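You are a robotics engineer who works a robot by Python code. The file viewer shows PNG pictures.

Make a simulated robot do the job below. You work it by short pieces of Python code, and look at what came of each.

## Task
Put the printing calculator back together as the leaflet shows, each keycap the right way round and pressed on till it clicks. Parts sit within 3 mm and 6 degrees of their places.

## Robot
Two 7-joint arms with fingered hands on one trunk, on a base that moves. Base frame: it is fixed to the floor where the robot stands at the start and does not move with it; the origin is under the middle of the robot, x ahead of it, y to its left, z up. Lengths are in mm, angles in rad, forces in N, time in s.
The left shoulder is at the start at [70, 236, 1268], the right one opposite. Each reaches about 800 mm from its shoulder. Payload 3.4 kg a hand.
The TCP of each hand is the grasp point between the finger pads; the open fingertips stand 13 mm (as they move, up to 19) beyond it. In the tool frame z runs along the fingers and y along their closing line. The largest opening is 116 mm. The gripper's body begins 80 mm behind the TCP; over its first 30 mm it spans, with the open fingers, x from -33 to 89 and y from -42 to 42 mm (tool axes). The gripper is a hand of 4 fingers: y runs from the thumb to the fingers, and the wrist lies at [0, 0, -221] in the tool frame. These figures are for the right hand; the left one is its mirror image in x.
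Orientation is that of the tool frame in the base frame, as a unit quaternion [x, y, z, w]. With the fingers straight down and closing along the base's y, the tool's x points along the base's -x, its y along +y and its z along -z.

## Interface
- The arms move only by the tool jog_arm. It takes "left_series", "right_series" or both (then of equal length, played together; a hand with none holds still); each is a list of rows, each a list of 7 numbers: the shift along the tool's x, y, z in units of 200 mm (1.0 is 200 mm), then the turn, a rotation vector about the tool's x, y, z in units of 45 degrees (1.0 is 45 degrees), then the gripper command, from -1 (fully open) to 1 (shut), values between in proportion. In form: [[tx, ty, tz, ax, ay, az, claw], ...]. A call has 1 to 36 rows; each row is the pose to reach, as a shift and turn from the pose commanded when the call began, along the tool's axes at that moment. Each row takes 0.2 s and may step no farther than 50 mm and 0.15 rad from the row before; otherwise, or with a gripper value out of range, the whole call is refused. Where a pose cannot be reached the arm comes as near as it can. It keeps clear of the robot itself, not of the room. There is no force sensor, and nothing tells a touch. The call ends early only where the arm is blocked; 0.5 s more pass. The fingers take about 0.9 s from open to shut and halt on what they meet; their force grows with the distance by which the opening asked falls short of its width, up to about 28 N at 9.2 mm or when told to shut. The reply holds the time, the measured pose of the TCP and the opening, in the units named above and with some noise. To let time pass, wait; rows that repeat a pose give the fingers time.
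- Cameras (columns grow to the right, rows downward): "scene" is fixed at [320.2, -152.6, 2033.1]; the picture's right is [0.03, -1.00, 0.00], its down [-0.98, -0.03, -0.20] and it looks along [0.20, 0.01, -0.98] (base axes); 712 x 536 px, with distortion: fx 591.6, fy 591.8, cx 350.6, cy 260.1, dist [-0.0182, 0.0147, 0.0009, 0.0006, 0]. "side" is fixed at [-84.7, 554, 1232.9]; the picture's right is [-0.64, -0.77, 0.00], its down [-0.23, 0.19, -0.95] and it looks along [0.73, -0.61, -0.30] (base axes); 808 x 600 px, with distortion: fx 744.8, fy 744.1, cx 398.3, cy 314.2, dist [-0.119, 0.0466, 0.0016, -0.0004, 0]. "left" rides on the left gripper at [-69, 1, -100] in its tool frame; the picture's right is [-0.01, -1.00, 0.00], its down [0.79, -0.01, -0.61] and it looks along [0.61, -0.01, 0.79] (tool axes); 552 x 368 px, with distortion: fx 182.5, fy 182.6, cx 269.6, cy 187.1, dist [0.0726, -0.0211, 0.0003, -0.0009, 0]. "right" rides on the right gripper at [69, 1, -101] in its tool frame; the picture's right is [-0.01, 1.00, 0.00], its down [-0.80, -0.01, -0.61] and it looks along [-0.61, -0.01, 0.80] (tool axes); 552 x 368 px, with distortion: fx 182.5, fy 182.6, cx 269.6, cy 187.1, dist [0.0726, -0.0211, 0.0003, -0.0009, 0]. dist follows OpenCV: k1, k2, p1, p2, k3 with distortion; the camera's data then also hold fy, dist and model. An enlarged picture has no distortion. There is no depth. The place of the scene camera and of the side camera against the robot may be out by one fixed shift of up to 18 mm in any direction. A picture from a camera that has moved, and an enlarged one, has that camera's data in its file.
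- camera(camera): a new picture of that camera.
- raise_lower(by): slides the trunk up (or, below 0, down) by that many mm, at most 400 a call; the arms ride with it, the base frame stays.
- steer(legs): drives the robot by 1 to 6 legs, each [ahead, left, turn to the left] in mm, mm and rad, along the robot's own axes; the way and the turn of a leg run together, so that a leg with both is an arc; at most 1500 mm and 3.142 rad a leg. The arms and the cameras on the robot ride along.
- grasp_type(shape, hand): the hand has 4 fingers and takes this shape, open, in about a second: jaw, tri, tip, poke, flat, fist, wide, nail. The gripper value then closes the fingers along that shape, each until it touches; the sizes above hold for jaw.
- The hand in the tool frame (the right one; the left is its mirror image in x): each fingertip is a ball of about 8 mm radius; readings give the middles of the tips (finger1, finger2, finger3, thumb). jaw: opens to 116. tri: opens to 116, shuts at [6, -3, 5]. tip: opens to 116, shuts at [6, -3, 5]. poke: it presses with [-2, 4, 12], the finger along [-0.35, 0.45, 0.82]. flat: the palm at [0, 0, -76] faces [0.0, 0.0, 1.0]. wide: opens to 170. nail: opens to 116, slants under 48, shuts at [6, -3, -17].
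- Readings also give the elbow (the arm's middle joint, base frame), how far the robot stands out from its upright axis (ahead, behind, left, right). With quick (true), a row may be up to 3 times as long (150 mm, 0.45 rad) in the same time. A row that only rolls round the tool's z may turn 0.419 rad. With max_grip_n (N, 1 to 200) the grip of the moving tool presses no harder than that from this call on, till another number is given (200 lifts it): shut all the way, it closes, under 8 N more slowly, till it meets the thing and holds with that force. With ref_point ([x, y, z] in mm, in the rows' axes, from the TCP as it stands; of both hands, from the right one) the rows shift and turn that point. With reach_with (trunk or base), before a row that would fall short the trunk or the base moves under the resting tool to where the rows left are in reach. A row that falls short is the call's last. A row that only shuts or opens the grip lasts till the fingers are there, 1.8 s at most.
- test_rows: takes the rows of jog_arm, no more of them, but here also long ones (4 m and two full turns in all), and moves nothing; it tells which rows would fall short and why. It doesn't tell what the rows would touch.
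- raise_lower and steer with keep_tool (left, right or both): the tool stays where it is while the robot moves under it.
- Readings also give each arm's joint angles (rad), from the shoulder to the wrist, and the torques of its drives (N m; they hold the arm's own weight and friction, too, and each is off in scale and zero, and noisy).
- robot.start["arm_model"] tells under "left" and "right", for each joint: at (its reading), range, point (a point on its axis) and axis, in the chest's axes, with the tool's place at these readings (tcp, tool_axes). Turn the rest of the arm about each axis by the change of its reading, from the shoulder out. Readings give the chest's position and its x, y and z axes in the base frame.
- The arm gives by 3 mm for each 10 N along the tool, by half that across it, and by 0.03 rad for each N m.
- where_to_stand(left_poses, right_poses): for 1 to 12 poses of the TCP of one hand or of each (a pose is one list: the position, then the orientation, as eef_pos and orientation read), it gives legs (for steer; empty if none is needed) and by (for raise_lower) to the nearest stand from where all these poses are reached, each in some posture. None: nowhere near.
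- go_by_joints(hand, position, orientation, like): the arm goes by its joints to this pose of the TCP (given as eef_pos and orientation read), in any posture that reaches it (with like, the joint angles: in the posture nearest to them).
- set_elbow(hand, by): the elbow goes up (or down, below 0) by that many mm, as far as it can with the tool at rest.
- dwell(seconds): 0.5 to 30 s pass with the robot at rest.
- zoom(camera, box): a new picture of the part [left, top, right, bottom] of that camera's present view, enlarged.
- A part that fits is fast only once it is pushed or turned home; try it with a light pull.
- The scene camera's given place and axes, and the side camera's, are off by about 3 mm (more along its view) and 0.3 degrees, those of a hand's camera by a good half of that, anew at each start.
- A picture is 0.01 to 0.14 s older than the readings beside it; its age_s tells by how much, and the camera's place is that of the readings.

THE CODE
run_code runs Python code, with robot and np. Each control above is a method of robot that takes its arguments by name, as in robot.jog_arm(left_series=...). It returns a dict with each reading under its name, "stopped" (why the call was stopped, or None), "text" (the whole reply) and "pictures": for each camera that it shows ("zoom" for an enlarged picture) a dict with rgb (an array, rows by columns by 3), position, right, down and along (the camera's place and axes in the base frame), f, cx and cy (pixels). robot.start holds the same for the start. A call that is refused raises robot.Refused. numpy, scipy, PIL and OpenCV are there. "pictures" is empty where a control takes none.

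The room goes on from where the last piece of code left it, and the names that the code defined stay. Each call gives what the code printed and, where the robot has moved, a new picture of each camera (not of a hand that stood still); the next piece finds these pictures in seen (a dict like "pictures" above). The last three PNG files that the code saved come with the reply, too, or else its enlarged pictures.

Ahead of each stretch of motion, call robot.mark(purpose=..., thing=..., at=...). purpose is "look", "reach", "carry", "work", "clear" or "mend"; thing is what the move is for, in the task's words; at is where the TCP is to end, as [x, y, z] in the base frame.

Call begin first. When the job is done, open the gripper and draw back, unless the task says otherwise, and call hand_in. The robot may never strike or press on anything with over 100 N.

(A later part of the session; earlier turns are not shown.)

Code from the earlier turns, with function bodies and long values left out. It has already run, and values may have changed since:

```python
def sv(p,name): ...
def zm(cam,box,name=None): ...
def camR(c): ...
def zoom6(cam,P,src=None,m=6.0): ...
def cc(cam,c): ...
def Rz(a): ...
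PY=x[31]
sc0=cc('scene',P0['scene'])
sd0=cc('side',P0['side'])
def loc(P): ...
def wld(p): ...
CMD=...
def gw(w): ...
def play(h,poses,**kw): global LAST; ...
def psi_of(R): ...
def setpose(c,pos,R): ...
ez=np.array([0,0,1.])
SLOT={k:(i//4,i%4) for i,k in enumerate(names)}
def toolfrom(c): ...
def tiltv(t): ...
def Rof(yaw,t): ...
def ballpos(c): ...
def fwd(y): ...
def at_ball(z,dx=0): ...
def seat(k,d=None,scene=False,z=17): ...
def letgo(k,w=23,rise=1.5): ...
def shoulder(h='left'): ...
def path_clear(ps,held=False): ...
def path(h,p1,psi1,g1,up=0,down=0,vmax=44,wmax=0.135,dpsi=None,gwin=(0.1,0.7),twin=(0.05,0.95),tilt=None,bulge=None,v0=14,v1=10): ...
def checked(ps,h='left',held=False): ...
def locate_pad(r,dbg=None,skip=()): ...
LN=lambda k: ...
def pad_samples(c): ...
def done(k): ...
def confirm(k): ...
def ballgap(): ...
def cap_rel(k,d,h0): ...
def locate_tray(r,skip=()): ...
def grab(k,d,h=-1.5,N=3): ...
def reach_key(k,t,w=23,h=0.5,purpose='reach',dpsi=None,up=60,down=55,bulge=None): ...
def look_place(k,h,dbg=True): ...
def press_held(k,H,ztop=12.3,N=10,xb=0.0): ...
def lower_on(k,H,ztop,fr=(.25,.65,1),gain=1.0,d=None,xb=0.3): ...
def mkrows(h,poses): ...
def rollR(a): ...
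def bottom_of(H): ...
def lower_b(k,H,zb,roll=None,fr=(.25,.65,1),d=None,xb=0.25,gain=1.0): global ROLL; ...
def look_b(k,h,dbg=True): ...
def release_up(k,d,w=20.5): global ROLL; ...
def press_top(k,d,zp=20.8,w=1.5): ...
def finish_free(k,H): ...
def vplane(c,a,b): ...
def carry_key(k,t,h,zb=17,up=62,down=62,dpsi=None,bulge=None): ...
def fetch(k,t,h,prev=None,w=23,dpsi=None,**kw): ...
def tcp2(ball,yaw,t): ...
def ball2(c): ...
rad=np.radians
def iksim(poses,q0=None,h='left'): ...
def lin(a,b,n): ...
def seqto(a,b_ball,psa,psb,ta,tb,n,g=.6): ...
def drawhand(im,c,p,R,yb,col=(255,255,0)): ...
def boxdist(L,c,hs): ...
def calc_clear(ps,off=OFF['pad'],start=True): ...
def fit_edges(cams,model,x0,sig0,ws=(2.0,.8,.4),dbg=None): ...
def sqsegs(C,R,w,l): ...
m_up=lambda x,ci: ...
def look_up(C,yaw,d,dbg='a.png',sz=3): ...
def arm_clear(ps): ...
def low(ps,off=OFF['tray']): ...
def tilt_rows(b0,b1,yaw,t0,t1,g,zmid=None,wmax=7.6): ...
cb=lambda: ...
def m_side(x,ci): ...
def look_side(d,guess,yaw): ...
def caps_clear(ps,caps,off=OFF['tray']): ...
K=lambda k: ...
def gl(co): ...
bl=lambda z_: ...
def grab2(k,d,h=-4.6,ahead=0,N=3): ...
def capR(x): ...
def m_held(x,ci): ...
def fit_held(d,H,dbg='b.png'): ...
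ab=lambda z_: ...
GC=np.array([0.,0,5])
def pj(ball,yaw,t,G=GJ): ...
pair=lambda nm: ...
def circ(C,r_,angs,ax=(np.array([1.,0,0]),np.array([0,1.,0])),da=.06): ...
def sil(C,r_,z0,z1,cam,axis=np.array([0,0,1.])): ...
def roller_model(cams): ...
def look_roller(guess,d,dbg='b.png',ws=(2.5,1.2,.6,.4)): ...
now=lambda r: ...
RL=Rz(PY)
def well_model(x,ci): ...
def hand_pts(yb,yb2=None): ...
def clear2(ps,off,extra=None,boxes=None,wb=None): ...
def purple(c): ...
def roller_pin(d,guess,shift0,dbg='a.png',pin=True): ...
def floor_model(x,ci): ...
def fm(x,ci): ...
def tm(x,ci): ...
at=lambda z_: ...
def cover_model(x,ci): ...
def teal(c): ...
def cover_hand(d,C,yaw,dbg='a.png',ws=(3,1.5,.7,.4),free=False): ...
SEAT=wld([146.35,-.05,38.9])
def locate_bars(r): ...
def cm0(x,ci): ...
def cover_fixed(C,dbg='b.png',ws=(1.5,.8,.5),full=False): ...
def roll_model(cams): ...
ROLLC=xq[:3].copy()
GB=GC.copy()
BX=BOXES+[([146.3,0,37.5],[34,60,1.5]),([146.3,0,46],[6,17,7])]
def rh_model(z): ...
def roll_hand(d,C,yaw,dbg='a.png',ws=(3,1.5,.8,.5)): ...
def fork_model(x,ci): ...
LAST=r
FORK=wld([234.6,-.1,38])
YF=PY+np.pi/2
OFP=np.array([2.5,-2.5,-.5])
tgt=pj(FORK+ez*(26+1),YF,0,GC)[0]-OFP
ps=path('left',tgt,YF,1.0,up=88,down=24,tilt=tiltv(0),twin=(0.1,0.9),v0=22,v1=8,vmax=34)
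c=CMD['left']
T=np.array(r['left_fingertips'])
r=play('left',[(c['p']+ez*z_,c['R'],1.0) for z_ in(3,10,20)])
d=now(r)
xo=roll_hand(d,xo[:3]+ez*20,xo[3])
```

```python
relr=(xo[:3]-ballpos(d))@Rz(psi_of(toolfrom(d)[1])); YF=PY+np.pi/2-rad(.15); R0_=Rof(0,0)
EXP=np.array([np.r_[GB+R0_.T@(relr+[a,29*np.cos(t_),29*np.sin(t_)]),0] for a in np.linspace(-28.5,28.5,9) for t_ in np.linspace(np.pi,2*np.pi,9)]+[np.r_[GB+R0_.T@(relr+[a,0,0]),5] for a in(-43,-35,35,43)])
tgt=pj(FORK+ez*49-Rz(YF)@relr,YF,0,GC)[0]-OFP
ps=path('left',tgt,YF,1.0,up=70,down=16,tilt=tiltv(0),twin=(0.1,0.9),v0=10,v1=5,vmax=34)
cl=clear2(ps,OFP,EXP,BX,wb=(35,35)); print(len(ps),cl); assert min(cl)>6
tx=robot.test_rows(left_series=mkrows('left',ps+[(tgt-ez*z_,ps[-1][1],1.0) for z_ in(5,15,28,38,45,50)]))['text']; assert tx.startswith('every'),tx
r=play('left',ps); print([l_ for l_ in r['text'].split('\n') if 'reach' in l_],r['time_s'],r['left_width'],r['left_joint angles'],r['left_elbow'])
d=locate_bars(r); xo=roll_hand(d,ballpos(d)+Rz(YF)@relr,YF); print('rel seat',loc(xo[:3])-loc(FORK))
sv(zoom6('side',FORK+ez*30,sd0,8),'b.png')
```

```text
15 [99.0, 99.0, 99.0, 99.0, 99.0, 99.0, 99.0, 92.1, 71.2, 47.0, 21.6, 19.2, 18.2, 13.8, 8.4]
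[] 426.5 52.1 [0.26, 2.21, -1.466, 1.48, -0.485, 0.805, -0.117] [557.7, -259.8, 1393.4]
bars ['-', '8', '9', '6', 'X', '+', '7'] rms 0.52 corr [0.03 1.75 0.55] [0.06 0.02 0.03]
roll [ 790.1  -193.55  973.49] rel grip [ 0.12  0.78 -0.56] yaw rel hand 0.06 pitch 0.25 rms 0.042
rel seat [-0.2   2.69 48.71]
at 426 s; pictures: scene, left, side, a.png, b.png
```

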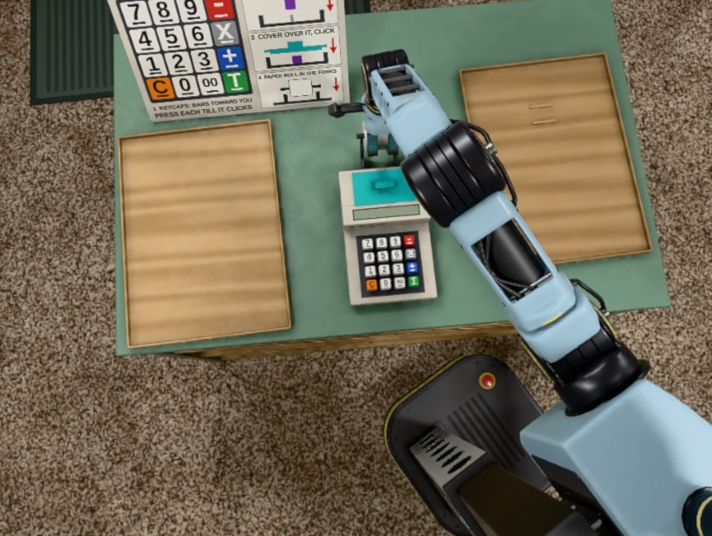

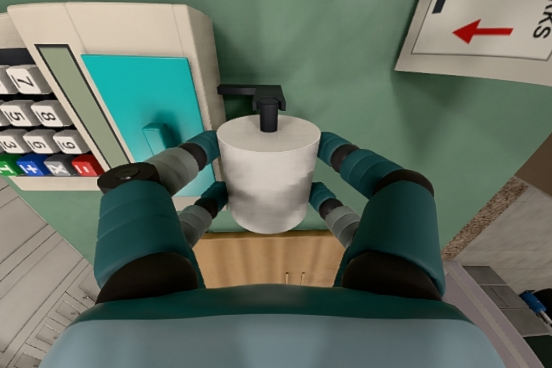

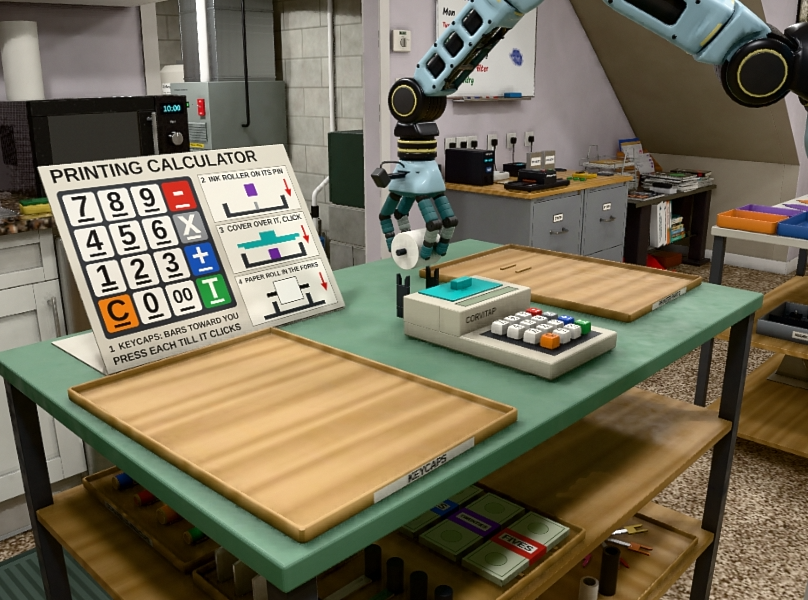

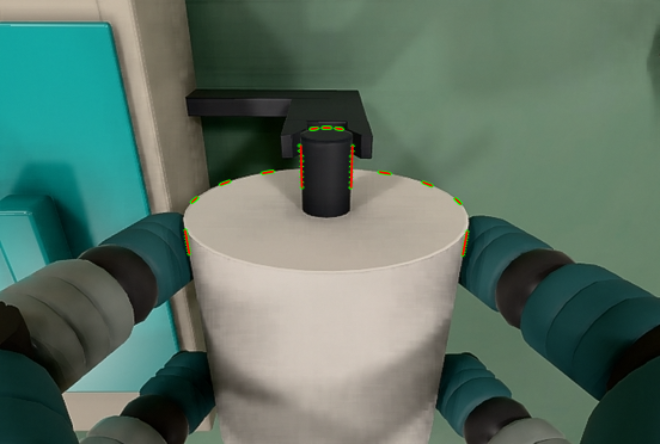

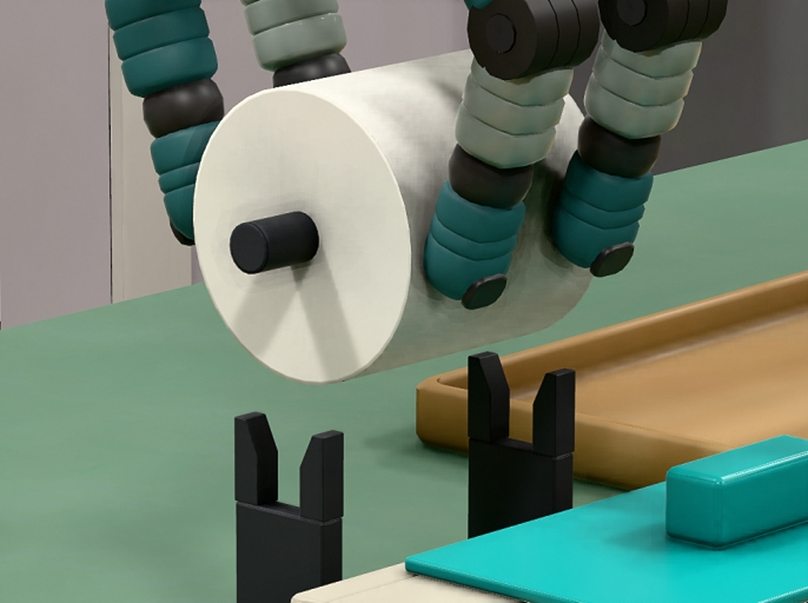

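```python
def roll_side(x0,dbg='b.png'):
    s=cc('side',zoom6('side',x0[:3],sd0,9)); ax=fwd(x0[3]); B=(np.array([ax[1],-ax[0],0]),ez); xl=loc(x0[:3])[0]
    def m(x,ci):
        C=wld([xl,x[0],x[1]]); return circ(C+ax*43.1,4.95,np.radians([-60,-30,0,30,60,90]),B,.15)+circ(C+ax*28.5,29.05,np.radians([-45,-30,-15,45,60]),B,.04)
    x,rms=fit_edges([s],m,loc(x0[:3])[1:],np.array([3,3.]),ws=(1.5,.8,.5),dbg=dbg); print('side: y,z rel seat',x-loc(FORK)[1:],'rms %.3f'%rms); return x
ys=roll_side(xo,None); L_=loc(xo[:3]); assert abs(ys[0]-L_[1])<1.3
cur_=wld([L_[0],(L_[1]+ys[0])/2,(L_[2]+ys[1])/2]); c=CMD['left']; dl=FORK+ez*20-cur_
r=play('left',[(c['p']+dl*[1,1,f_],c['R'],1.0) for f_ in(.04,.15,.45,.8,1)]); print([l_ for l_ in r['text'].split('\n') if 'reach' in l_])
d=locate_bars(r); xo=roll_hand(d,ballpos(d)+Rz(YF)@relr,YF,ws=(1,.6)); print('rel seat',loc(xo[:3])-loc(FORK),np.degrees(xo[3]-PY-np.pi/2)); ys=roll_side(xo)
```

```text
side: y,z rel seat [ 2.3 48.9] rms 0.080
[]
bars ['-', '9', 'X'] rms 0.55 corr [2.07 0.95 0.39] [ 0.04  0.11 -0.07]
roll [ 790.57 -197.64  945.97] rel grip [ 0.29  0.82 -0.26] yaw rel hand -0.05 pitch -0.46 rms 0.084
rel seat [-0.19 -1.43 21.19] 0.0010611111147738285
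side: y,z rel seat [-2.36 20.37] rms 0.092
at 428 s; pictures: scene, left, side, a.png, b.png
```

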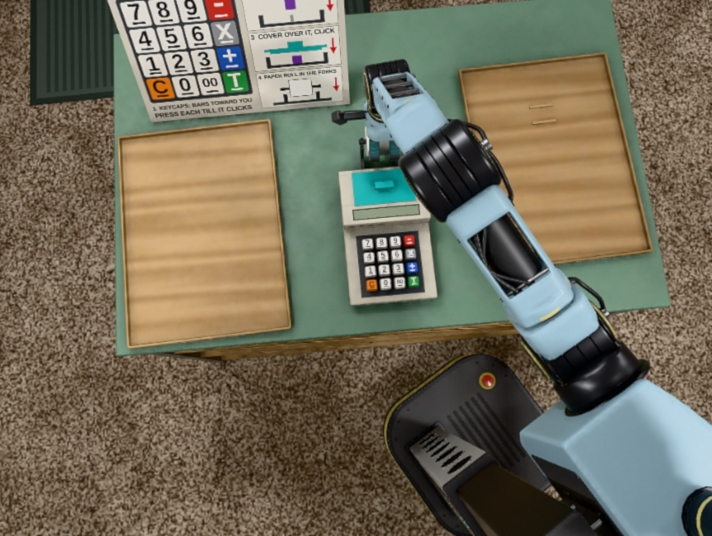

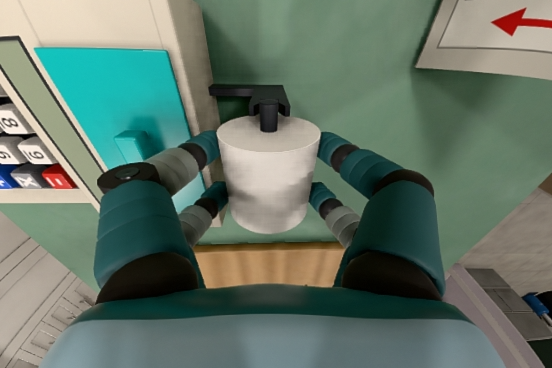

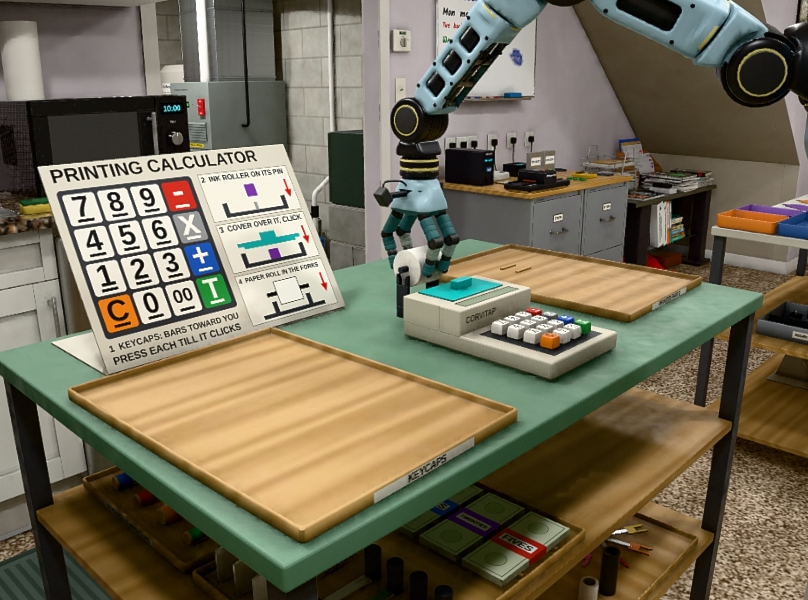

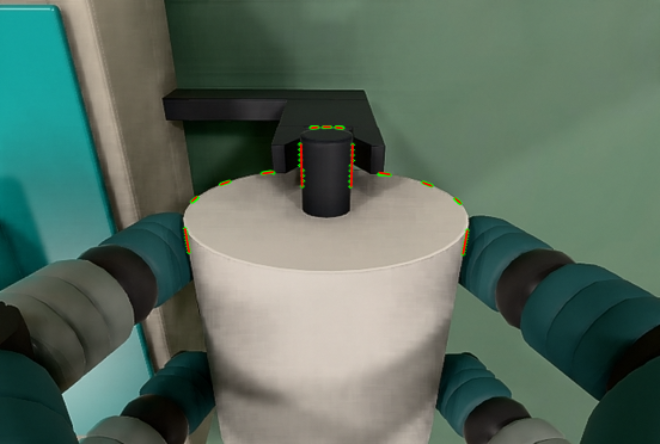

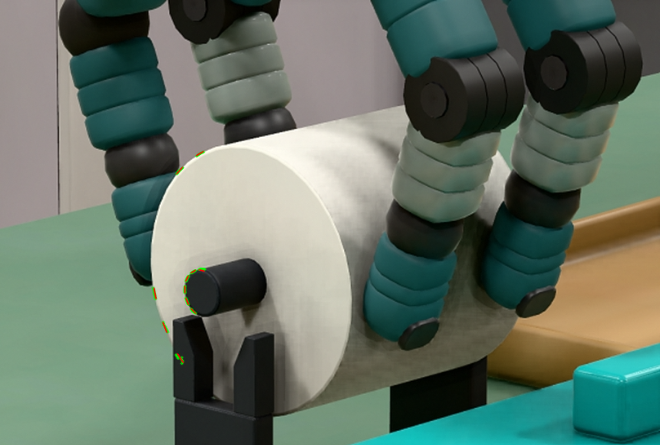

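```python
c=CMD['left']; dl=RL@np.array([.2,1.5,-15.5])
r=play('left',[(c['p']+dl*[1,1,f_],c['R'],1.0) for f_ in(.15,.5,.85,1)]); print([l_ for l_ in r['text'].split('\n') if 'reach' in l_])
d=now(r); dcov=cover_hand  # keep name
z=setpose(zm('left',[225,70,315,140]),d['position'],camR(d)); sv(z,'a.png')
def roll_side2(x0,dbg='b.png'):
    s=cc('side',zoom6('side',FORK,sd0,9)); sc=cc('scene',zoom6('scene',FORK,sc0,10)); ax=fwd(PY+np.pi/2); B=(fwd(PY),ez)
    def m(x,ci):
        C=wld(x)
        if ci==0: return circ(C+ax*28.5,29.05,np.radians([-15,0,15,30,45,60,75]),B,.04)+circ(C+ax*43.1,4.95,np.radians([0,30,60]),B,.15)
        return circ(C+ax*43.1,4.95,np.radians([-30,0,180,210]),B,.2)+circ(C+ax*28.5,29.05,np.radians([-20,-5,10,175,190]),B,.04)
    x,rms=fit_edges([s,sc],m,np.array(x0,float),np.array([1.5,2,2.]),ws=(1.5,.8,.5),dbg=dbg); print('fixed: rel seat',x-loc(FORK),'rms %.3f'%rms); return x
xs_=roll_side2(loc(FORK)+[0,-.3,5.2])
```

```text
[]
fixed: rel seat [-0.59  0.37  4.68] rms 0.079
at 429 s; pictures: scene, left, side, a.png, b.png
```

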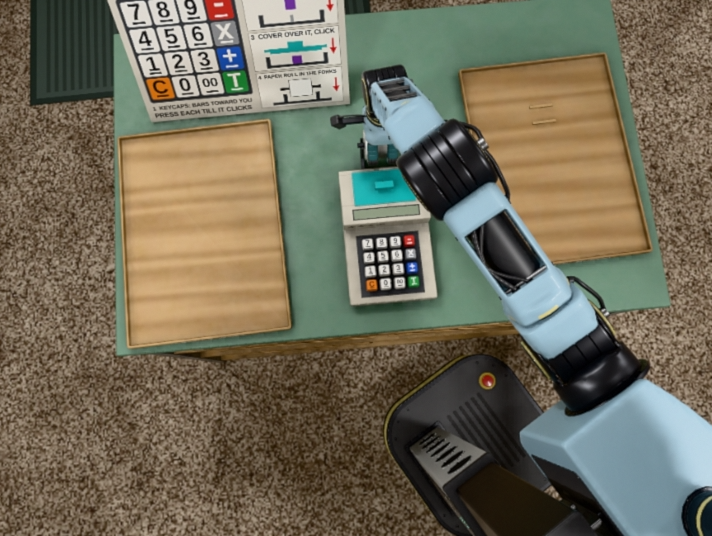

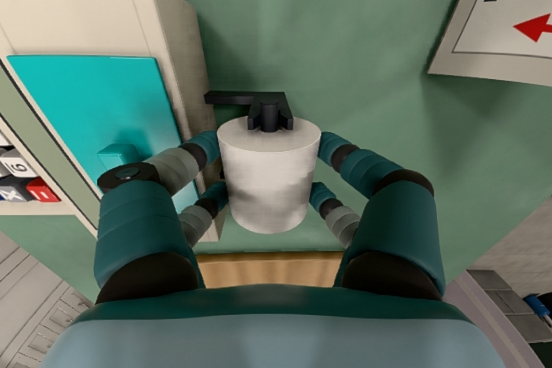

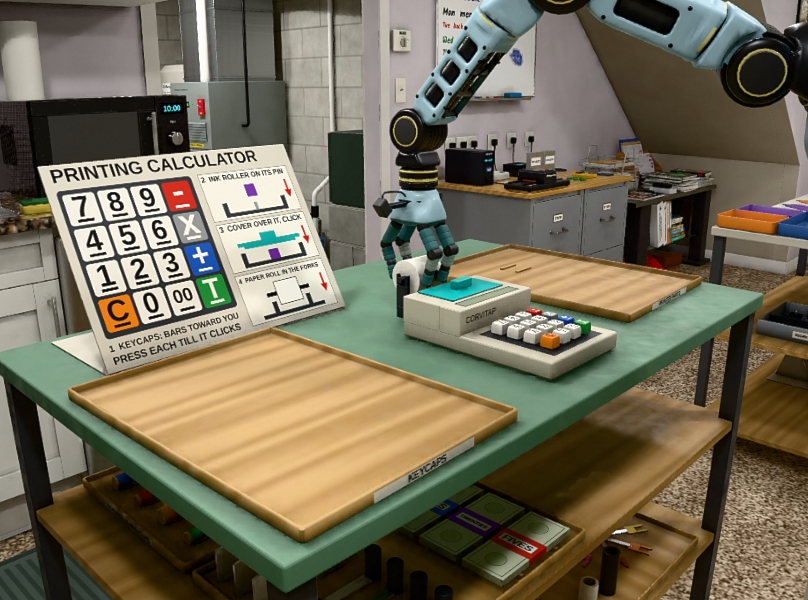

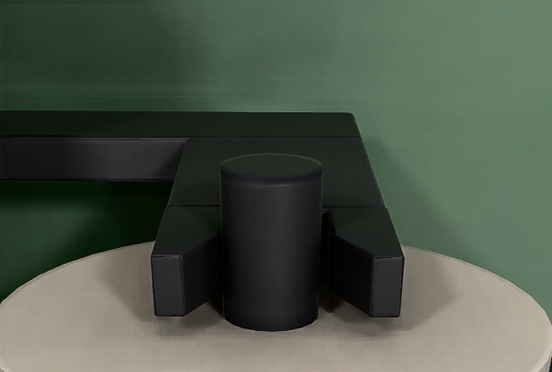

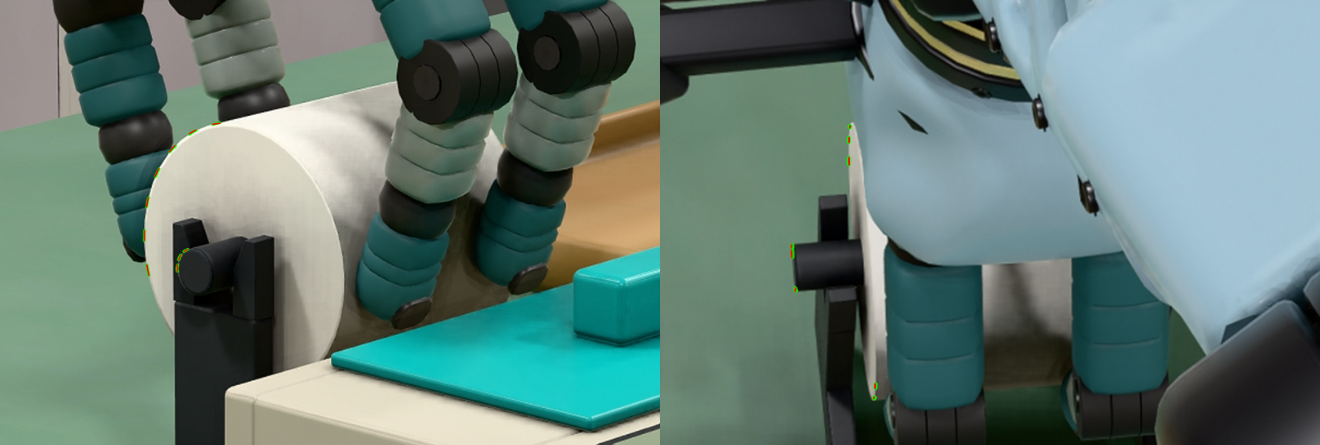

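```python
c=CMD['left']; dl=RL@np.array([.5,-.1,-6.0])
r=play('left',[(c['p']+dl*[1,1,f_],c['R'],1.0) for f_ in(.3,.7,1,1)]); print([l_ for l_ in r['text'].split('\n') if 'reach' in l_],r['left_fingertips'])
xs_=roll_side2(loc(FORK)+[0,.2,0]); sv(zm('left',[225,70,315,140]),'a.png')
```

```text
[] [[-19.6, 34.8, 5.1], [19.0, 34.2, 3.6], [18.2, -33.2, 3.8], [-17.3, -33.2, 3.5]]
fixed: rel seat [-0.32 -0.28 -0.05] rms 0.079
at 430 s; pictures: scene, left, side, b.png, a.png
```

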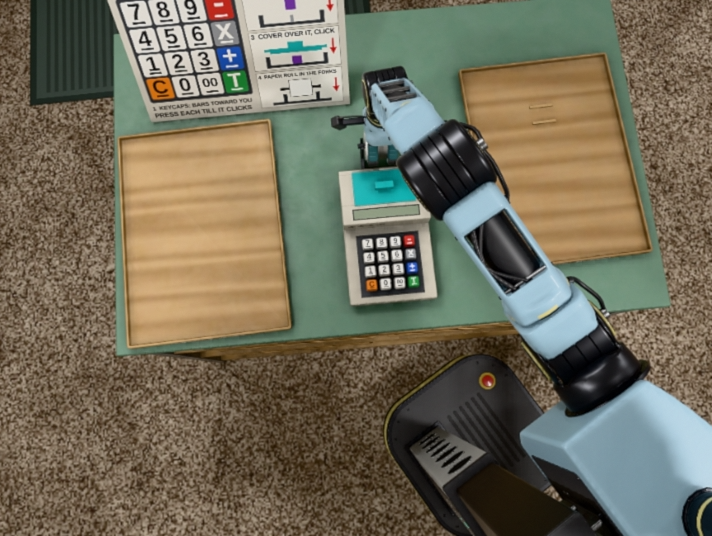

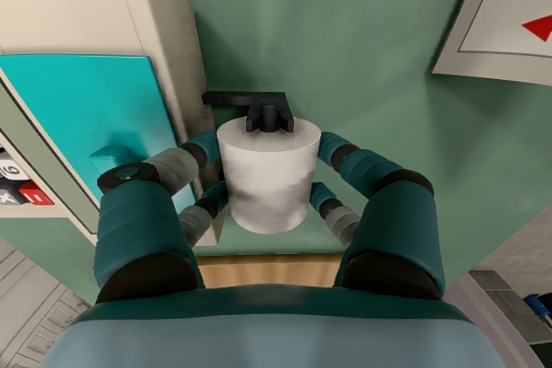

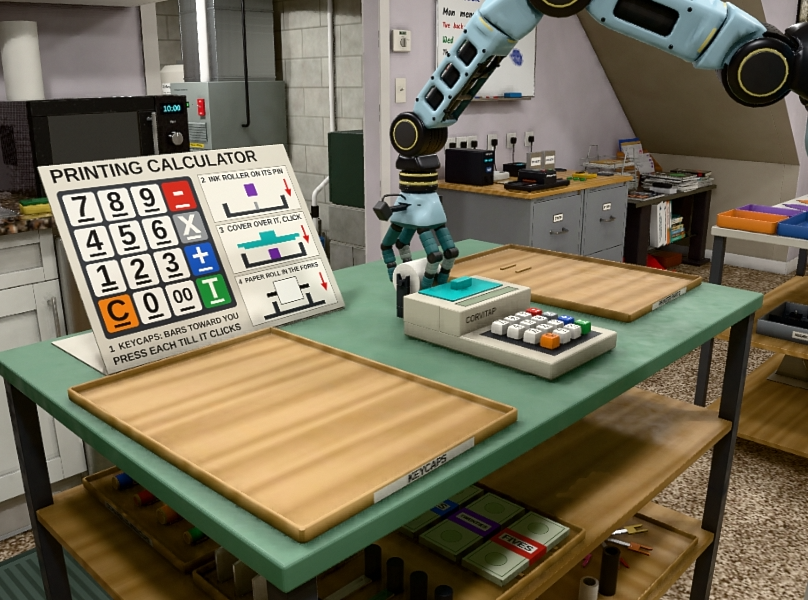

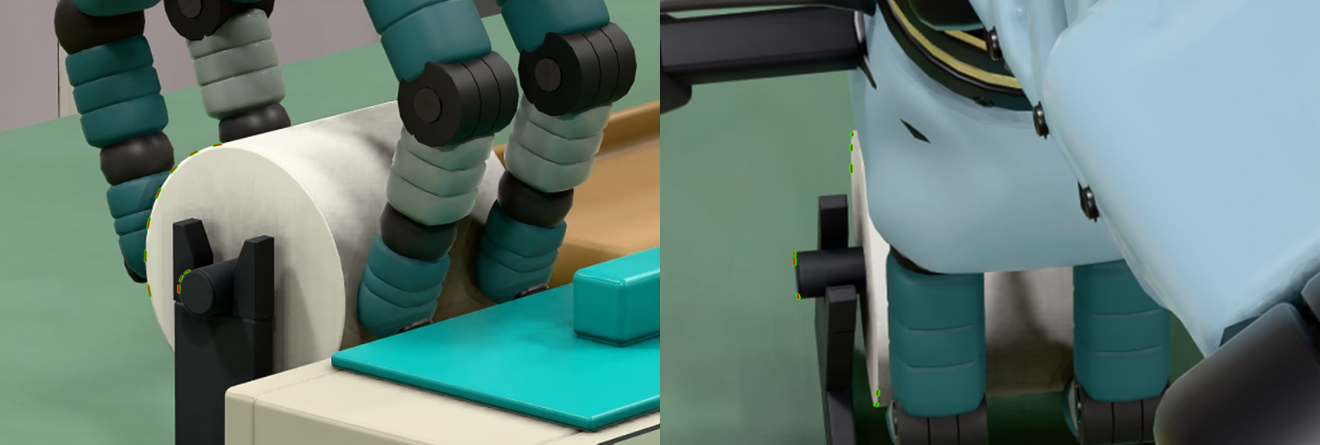

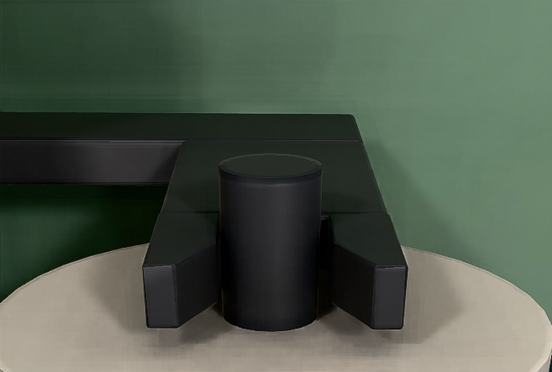

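```python
c=CMD['left']; END=np.array([700.,-540,1030]); robot.mark(purpose='clear',thing='paper roll',at=[float(a) for a in END])
r=play('left',[(c['p'],c['R'],gw(63))]); print(r['left_width'],r['left_fingertips']); xs_=roll_side2(xs_); sv(zm('left',[170,80,370,215]),'a.png')
```

```text
61.3 [[-19.6, 39.7, 5.3], [19.3, 38.8, 3.2], [18.9, -39.7, 4.1], [-18.4, -38.8, 3.9]]
fixed: rel seat [ 0.22 -0.17 -0.09] rms 0.083
at 431 s; pictures: scene, left, side, b.png, a.png
```

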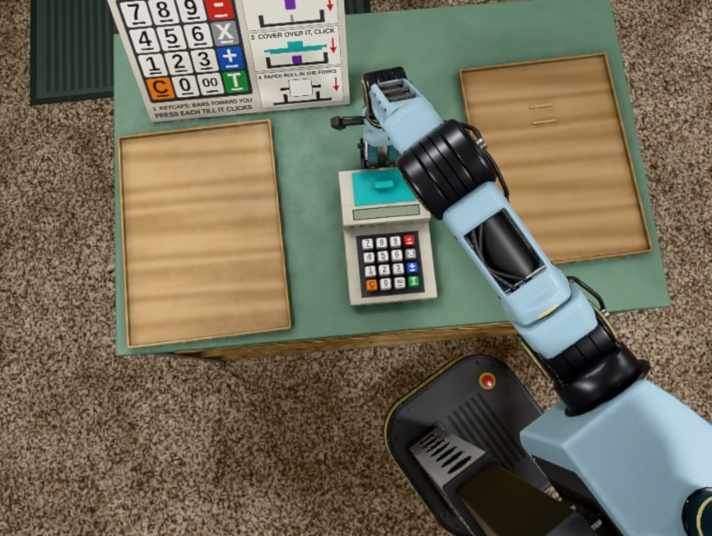

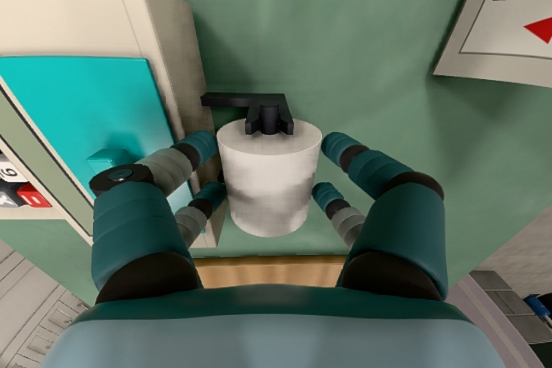

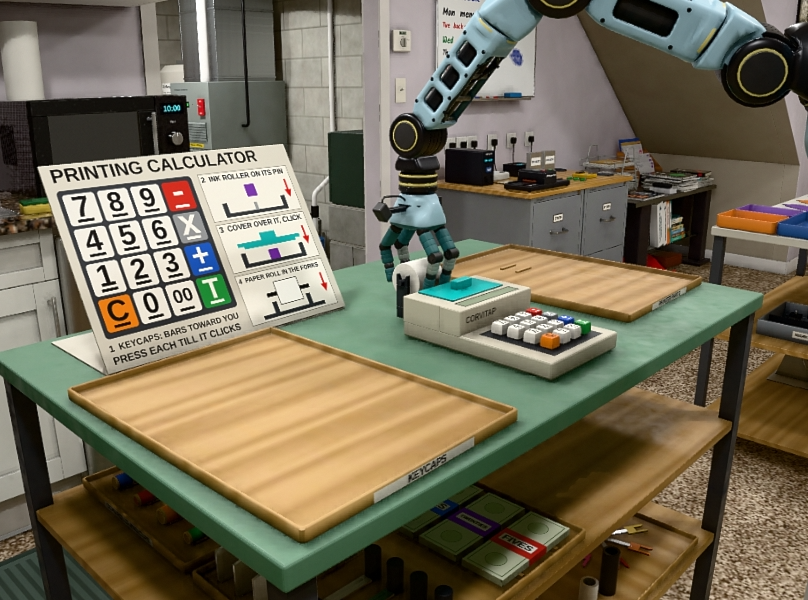

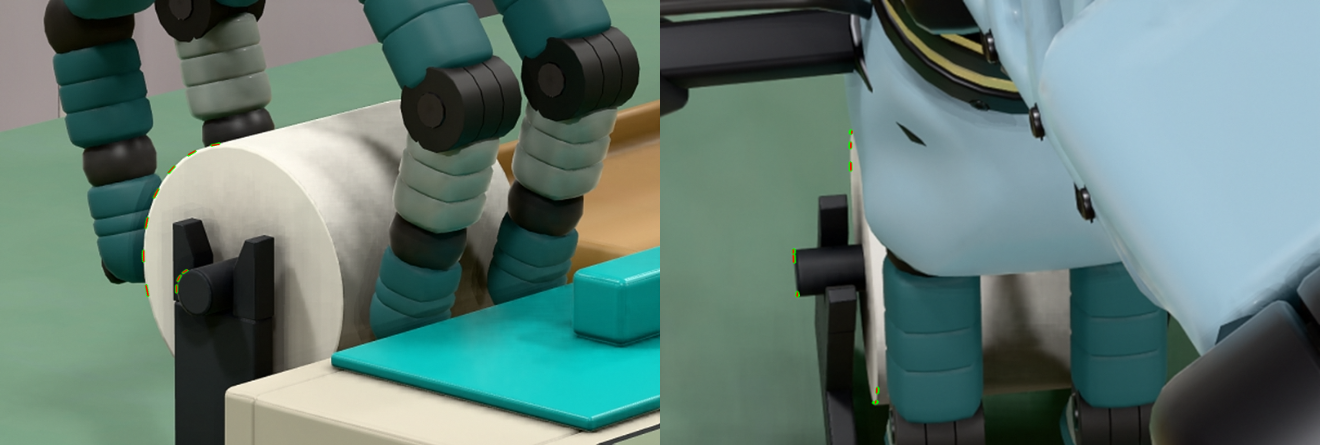

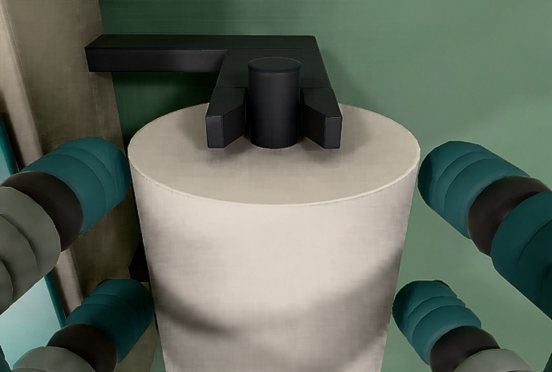

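```python
import inspect
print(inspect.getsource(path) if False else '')
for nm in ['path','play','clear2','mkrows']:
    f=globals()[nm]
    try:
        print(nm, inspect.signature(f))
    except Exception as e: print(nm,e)
print(CMD['left'])
print(END, YF, OFP)
print(BX)
ps=path('left',END,YF,-1.0,up=110,down=0,tilt=tiltv(0),gwin=(0.12,0.6),v0=50)
for p in ps: print(p)
```

```text
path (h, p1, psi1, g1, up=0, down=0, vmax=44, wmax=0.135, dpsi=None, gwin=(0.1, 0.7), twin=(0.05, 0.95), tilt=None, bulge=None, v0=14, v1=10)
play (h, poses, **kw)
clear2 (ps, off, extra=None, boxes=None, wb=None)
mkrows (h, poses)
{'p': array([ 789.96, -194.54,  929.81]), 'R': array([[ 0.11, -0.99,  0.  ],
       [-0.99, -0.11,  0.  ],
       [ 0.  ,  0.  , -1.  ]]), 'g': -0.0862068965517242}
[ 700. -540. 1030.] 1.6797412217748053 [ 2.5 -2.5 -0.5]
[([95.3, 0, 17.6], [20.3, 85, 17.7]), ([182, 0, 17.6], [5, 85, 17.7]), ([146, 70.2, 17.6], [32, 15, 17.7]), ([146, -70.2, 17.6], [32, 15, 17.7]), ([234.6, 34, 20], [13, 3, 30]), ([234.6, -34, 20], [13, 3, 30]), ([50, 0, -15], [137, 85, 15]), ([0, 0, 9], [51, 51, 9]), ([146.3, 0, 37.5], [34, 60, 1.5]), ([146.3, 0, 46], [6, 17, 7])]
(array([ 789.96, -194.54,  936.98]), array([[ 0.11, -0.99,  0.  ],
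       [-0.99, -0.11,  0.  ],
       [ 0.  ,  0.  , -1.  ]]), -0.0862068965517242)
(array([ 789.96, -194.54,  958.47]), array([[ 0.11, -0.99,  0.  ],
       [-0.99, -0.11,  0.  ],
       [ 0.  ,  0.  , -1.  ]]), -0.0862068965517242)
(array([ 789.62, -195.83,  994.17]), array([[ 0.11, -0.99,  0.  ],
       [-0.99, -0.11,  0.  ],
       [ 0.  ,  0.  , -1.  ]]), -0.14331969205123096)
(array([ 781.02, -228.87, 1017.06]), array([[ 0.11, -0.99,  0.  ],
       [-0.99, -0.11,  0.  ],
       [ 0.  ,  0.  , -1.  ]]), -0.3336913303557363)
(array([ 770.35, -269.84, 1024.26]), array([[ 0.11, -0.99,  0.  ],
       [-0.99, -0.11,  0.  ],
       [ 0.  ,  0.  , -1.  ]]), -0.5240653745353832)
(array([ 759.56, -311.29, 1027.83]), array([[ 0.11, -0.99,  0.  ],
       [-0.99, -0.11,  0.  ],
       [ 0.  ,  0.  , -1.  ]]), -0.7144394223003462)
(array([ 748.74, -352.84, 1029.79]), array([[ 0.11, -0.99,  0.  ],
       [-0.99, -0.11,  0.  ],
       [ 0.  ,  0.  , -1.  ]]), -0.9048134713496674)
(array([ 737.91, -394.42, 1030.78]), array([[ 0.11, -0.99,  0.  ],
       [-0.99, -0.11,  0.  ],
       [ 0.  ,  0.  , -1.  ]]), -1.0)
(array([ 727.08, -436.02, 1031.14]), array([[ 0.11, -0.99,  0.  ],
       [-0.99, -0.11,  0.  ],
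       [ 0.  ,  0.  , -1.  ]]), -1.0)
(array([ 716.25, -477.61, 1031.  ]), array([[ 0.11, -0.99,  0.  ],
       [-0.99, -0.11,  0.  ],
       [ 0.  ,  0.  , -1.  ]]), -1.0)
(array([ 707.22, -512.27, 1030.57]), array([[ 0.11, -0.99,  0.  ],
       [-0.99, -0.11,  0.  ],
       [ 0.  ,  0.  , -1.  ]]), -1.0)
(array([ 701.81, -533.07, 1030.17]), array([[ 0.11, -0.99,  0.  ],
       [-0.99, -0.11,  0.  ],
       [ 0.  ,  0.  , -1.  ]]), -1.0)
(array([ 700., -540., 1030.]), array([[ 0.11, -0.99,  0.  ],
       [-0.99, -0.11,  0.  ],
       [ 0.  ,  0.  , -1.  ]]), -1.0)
at 431 s; pictures: none, as the robot has not moved
```

```python
print(robot.test_rows(left_series=mkrows('left',ps))['text'])
try:
    print(clear2(ps,OFP,boxes=BX+[([234.6,0,38],[29,29,29])]))
except Exception as e: print('err',e)
```

```text
every row is in reach
left fingertips at the last pose, as now bent (base frame): [[659.0, -526.0, 1024.0], [663.0, -564.0, 1025.0], [741.0, -555.0, 1025.0], [737.0, -518.0, 1025.0]]
[0.2, 0.2, 4.8, 35.1, 51.7, 66.5, 94.1, 99.0, 99.0, 99.0, 99.0, 99.0, 99.0]
at 431 s; pictures: scene, side
```

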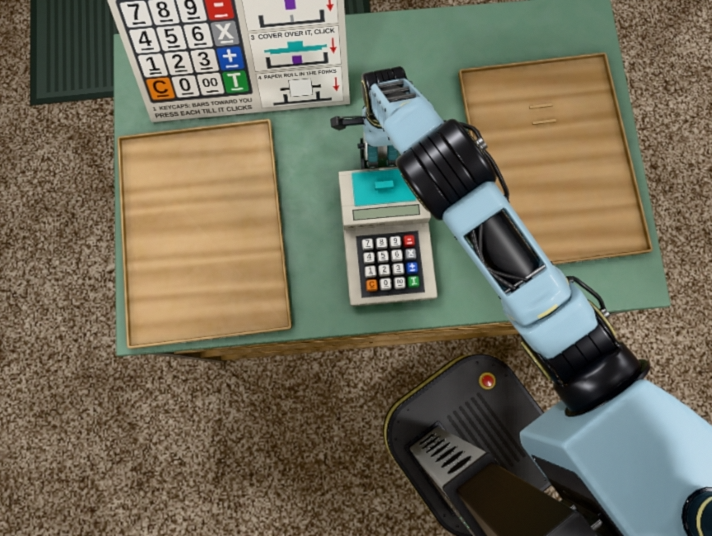

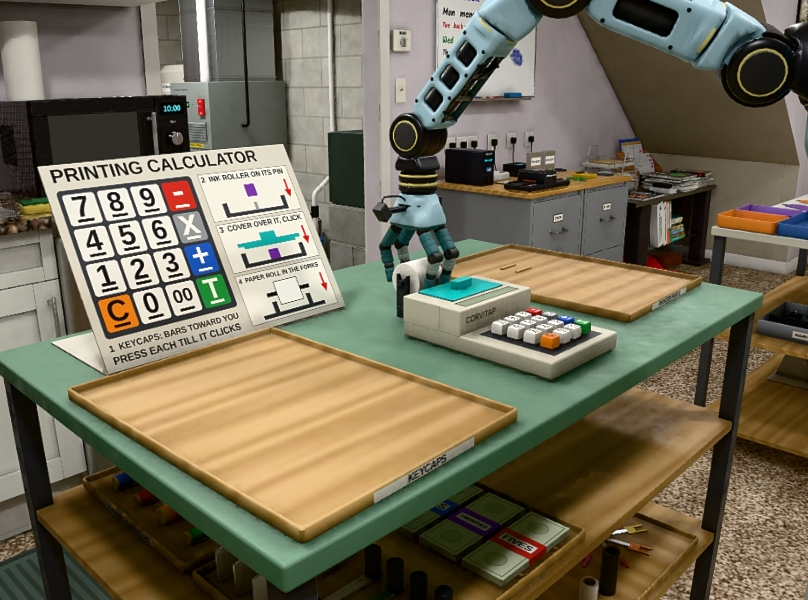

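```python
robot.mark(purpose='clear',thing='paper roll',at=[float(v) for v in END])
r=play('left',ps)
print(r['text'] if isinstance(r,dict) else r)
```

```text
time_s: 434.5
left_eef_pos: [700.3, -542.1, 1029.6]
left_orientation: [0.746, -0.666, 0.001, -0.003]
left_width: 116.1
left_shape: jaw
left_fingertips: [[-18.9, 66.4, 4.4], [18.4, 66.2, 4.1], [19.3, -66.4, 4.4], [-17.6, -65.8, 5.0]]
left_joint angles: [-0.028, 2.32, -0.403, 2.143, -1.035, 0.885, 1.269]
left_joint torques: [6.34, 4.26, 5.73, -2.32, 0.11, 0.16, -0.03]
left_elbow: [577.8, -328.9, 1432.5]
right_eef_pos: [242.0, -915.6, 1112.9]
right_orientation: [0.447, 0.894, 0.0, 0.0]
right_width: 116.1
right_shape: jaw
right_fingertips: [[18.9, 66.3, 5.5], [-18.6, 66.4, 4.7], [-19.0, -66.9, 4.7], [19.0, -66.2, 4.8]]
right_joint angles: [-0.567, 2.356, 0.771, 2.196, -1.014, 1.239, 2.609]
right_joint torques: [7.64, 2.03, 4.51, -3.41, 0.03, 0.02, -0.06]
right_elbow: [-54.3, -920.8, 1418.4]
left joints allow a turn about the tool's z of: [4.363, -1.92]
trunk travel left (down, up): [-762.0, 178.0]
robot x, y, heading: [159.6, -513.6, -0.921]
stands out: [420.0, 263.0, 515.0, 489.0]
chest position: [159.8, -515.4, 1254.9]
chest axes: [[0.6009, -0.7993, -0.0017], [0.7993, 0.6009, -0.0005], [0.0015, -0.0011, 1.0]]
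at 434 s; pictures: scene, left, side
```

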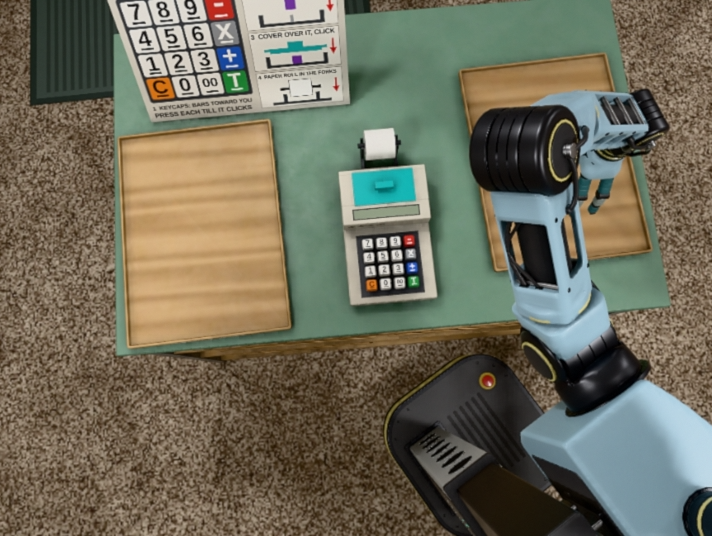

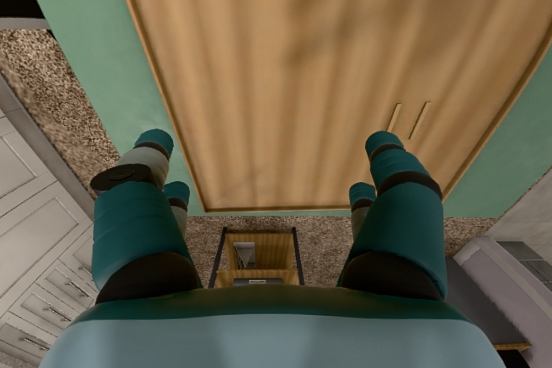

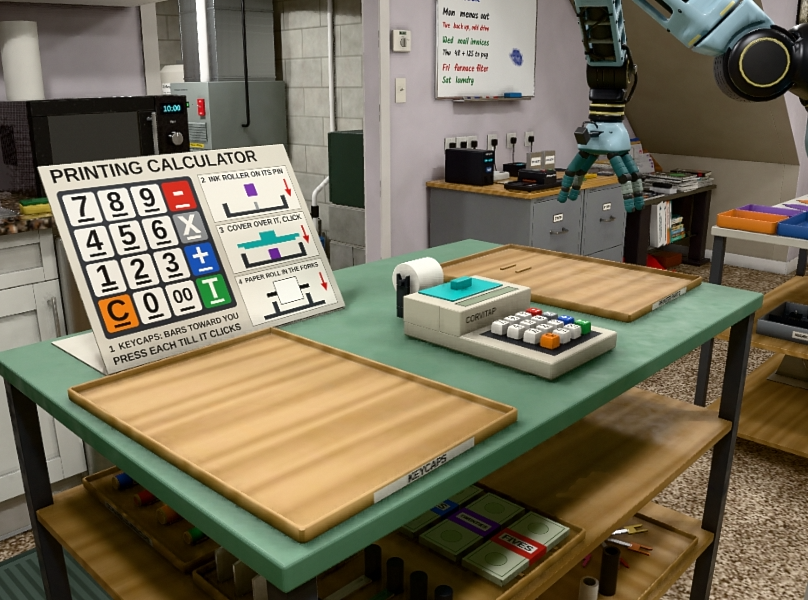

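```python
from PIL import Image
a=robot.zoom(camera='scene',box=[345,222,440,305])['pictures']['zoom']['rgb']
b=robot.zoom(camera='scene',box=[325,118,445,230])['pictures']['zoom']['rgb']
c=robot.zoom(camera='side',box=[385,245,625,385])['pictures']['zoom']['rgb']
Image.fromarray(a).save('fin_a.png');Image.fromarray(b).save('fin_b.png');Image.fromarray(c).save('fin_c.png')
```

```text
at 434 s; pictures: fin_a.png, fin_b.png, fin_c.png
```

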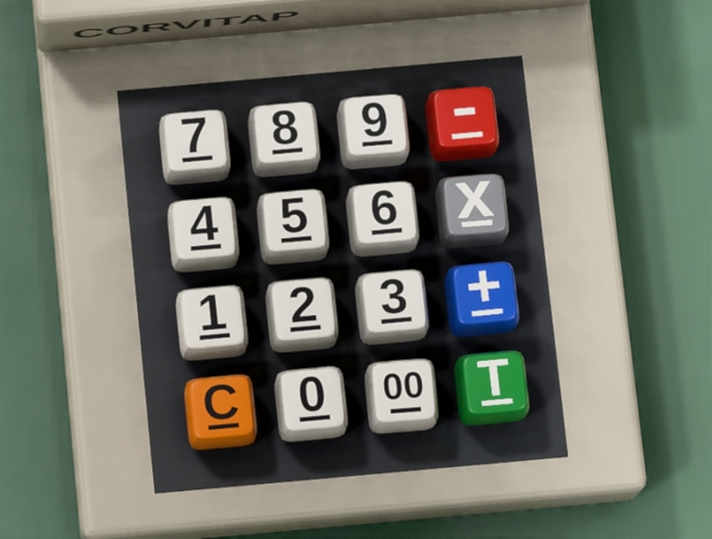

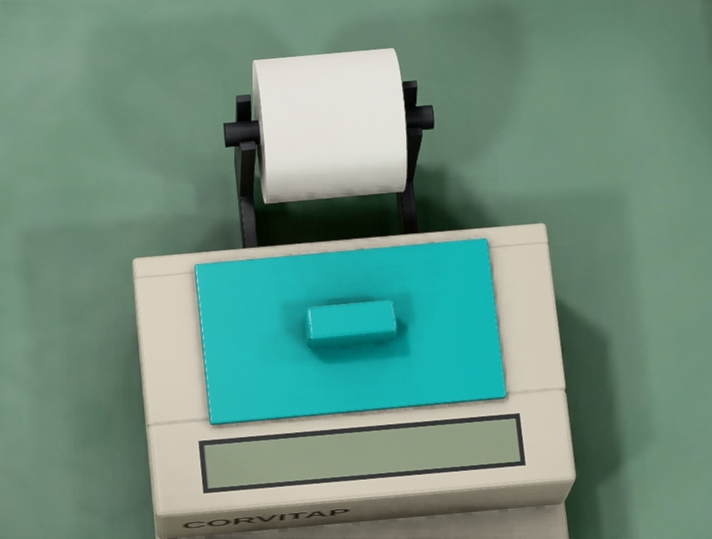

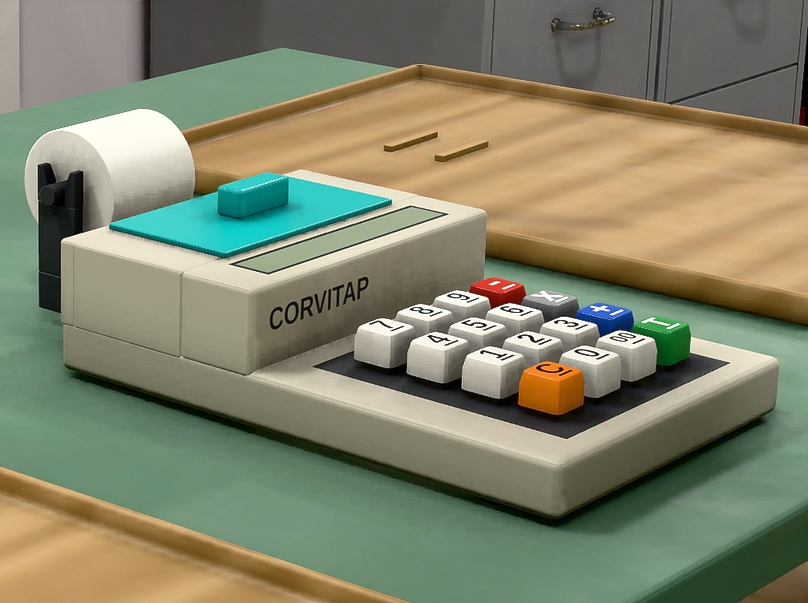

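```python
try: print('roll',roll_side2(loc(FORK)))
except Exception as e: print('roll err',e)
try: print('cover',cover_fixed(SEAT,full=True))
except Exception as e: print('cover err',e)
keys=['7','8','9','-','4','5','6','X','1','2','3','+','C','0','00','T']
print(list(SLOT.keys()) if isinstance(SLOT,dict) else SLOT)
for k in (list(SLOT.keys()) if isinstance(SLOT,dict) else keys):
    try: print(k, seat(k,None,True))
    except Exception as e: print(k,'err',e)
d=robot.zoom(camera='side',box=[30,135,355,380])['pictures']['zoom']['rgb']
e_=robot.zoom(camera='side',box=[385,250,465,325])['pictures']['zoom']['rgb']
Image.fromarray(d).save('fin_d.png');Image.fromarray(e_).save('fin_e.png')
```

```text
fixed: rel seat [ 0.16 -0.11 -0.07] rms 0.087
roll [234.76  -0.21  37.93]
fixed cams: cover top rel seat [0.16 0.02 0.04] yaw,roll,pitch [ 0.53 -0.26 -0.62] rms 0.139
cover [146.51  -0.03  38.94   0.01  -0.    -0.01]
['7', '8', '9', '-', '4', '5', '6', 'X', '1', '2', '3', '+', 'C', '0', '00', 'T']
7: side [ 1.25 -2.08] yaw 0.0 L 8.91; scene [-0.05 -0.21] yaw -0.0 L 8.93; => [-0.16 -0.11 17.82]
7 (array([ 587.37, -178.11,  904.6 ]), np.float64(0.11079168367733974))
8: side [ 1.38 -2.14] yaw 0.1 L 8.94; scene [-0.02 -0.26] yaw 0.0 L 8.97; => [-0.09 -0.12 17.82]
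8 (array([ 590.46, -205.02,  904.6 ]), np.float64(0.11182310515145821))
9: side [ 1.19 -1.99] yaw -0.4 L 8.76; scene [-0.   -0.26] yaw -0.5 L 8.92; => [-0.09 -0.12 17.74]
9 (array([ 593.47, -231.87,  904.52]), np.float64(0.1024256073395573))
-: side [ 1.25 -2.11] yaw 0.0 L 9.49; scene [ 0.1  -0.38] yaw 0.2 L 9.26; => [ 0.02 -0.23 17.72]
- (array([ 596.6 , -258.94,  904.5 ]), np.float64(0.11445900095648995))
4: side [ 1.09 -1.74] yaw -0.1 L 9.16; scene [-0.08 -0.24] yaw -0.4 L 8.96; => [-0.1  -0.12 17.69]
4 (array([ 560.53, -181.1 ,  904.47]), np.float64(0.10504358657369578))
5: side [ 1.11 -1.86] yaw 0.2 L 9.06; scene [-0.06 -0.22] yaw 0.0 L 8.88; => [-0.11 -0.09 17.73]
5 (array([ 563.53, -208.01,  904.51]), np.float64(0.11171461857403293))
6: side [ 1.08 -1.75] yaw 0.2 L 9.04; scene [-0.06 -0.23] yaw 0.4 L 9.00; => [-0.06 -0.08 17.66]
6 (array([ 566.6 , -234.93,  904.44]), np.float64(0.11811508646221429))
X: side [ 1.09 -1.82] yaw -0.6 L 9.29; scene [-0.04 -0.33] yaw -0.6 L 9.23; => [-0.03 -0.16 17.65]
X (array([ 569.63, -261.81,  904.43]), np.float64(0.1005195561118321))
1: side [ 1.13 -2.06] yaw 0.2 L 8.91; scene [-0.14 -0.21] yaw 0.3 L 8.90; => [-0.18 -0.11 17.81]
1 (array([ 533.55, -184.17,  904.59]), np.float64(0.1164455437198169))
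2: side [ 1.04 -1.77] yaw -0.1 L 9.05; scene [-0.1  -0.22] yaw 0.2 L 8.90; => [-0.09 -0.08 17.68]
2 (array([ 536.65, -211.03,  904.46]), np.float64(0.11463215698082198))
3: side [ 1.11 -2.06] yaw 0.3 L 9.04; scene [ 0.01 -0.31] yaw 0.4 L 8.93; => [-0.04 -0.18 17.74]
3 (array([ 539.72, -238.04,  904.52]), np.float64(0.1187916453115213))
+: side [ 1.08 -1.94] yaw 0.6 L 9.39; scene [-0.05 -0.3 ] yaw 0.3 L 9.26; => [-0.06 -0.13 17.7 ]
+ (array([ 542.71, -264.9 ,  904.49]), np.float64(0.11728313646962832))
C: side [ 1.01 -1.86] yaw 0.3 L 9.01; scene [-0.14 -0.19] yaw 0.5 L 8.97; => [-0.13 -0.08 17.74]
C (array([ 506.69, -187.18,  904.52]), np.float64(0.12088406562649814))
0: side [ 1.16 -2.07] yaw 0.2 L 8.96; scene [-0.12 -0.24] yaw 0.1 L 8.90; => [-0.11 -0.1  17.8 ]
0 (array([ 509.73, -214.05,  904.58]), np.float64(0.11286395152338802))
00: side [ 1.18 -2.14] yaw -0.7 L 8.91; scene [-0.1  -0.29] yaw -0.5 L 8.95; => [-0.07 -0.12 17.79]
00 (array([ 512.78, -240.91,  904.57]), np.float64(0.10265639911615322))
T: side [ 1.15 -2.11] yaw 0.1 L 9.34; scene [-0.08 -0.32] yaw 0.1 L 9.29; => [-0.06 -0.13 17.76]
T (array([ 515.81, -267.89,  904.54]), np.float64(0.11362548884435388))
at 434 s; pictures: b.png, fin_d.png, fin_e.png
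```

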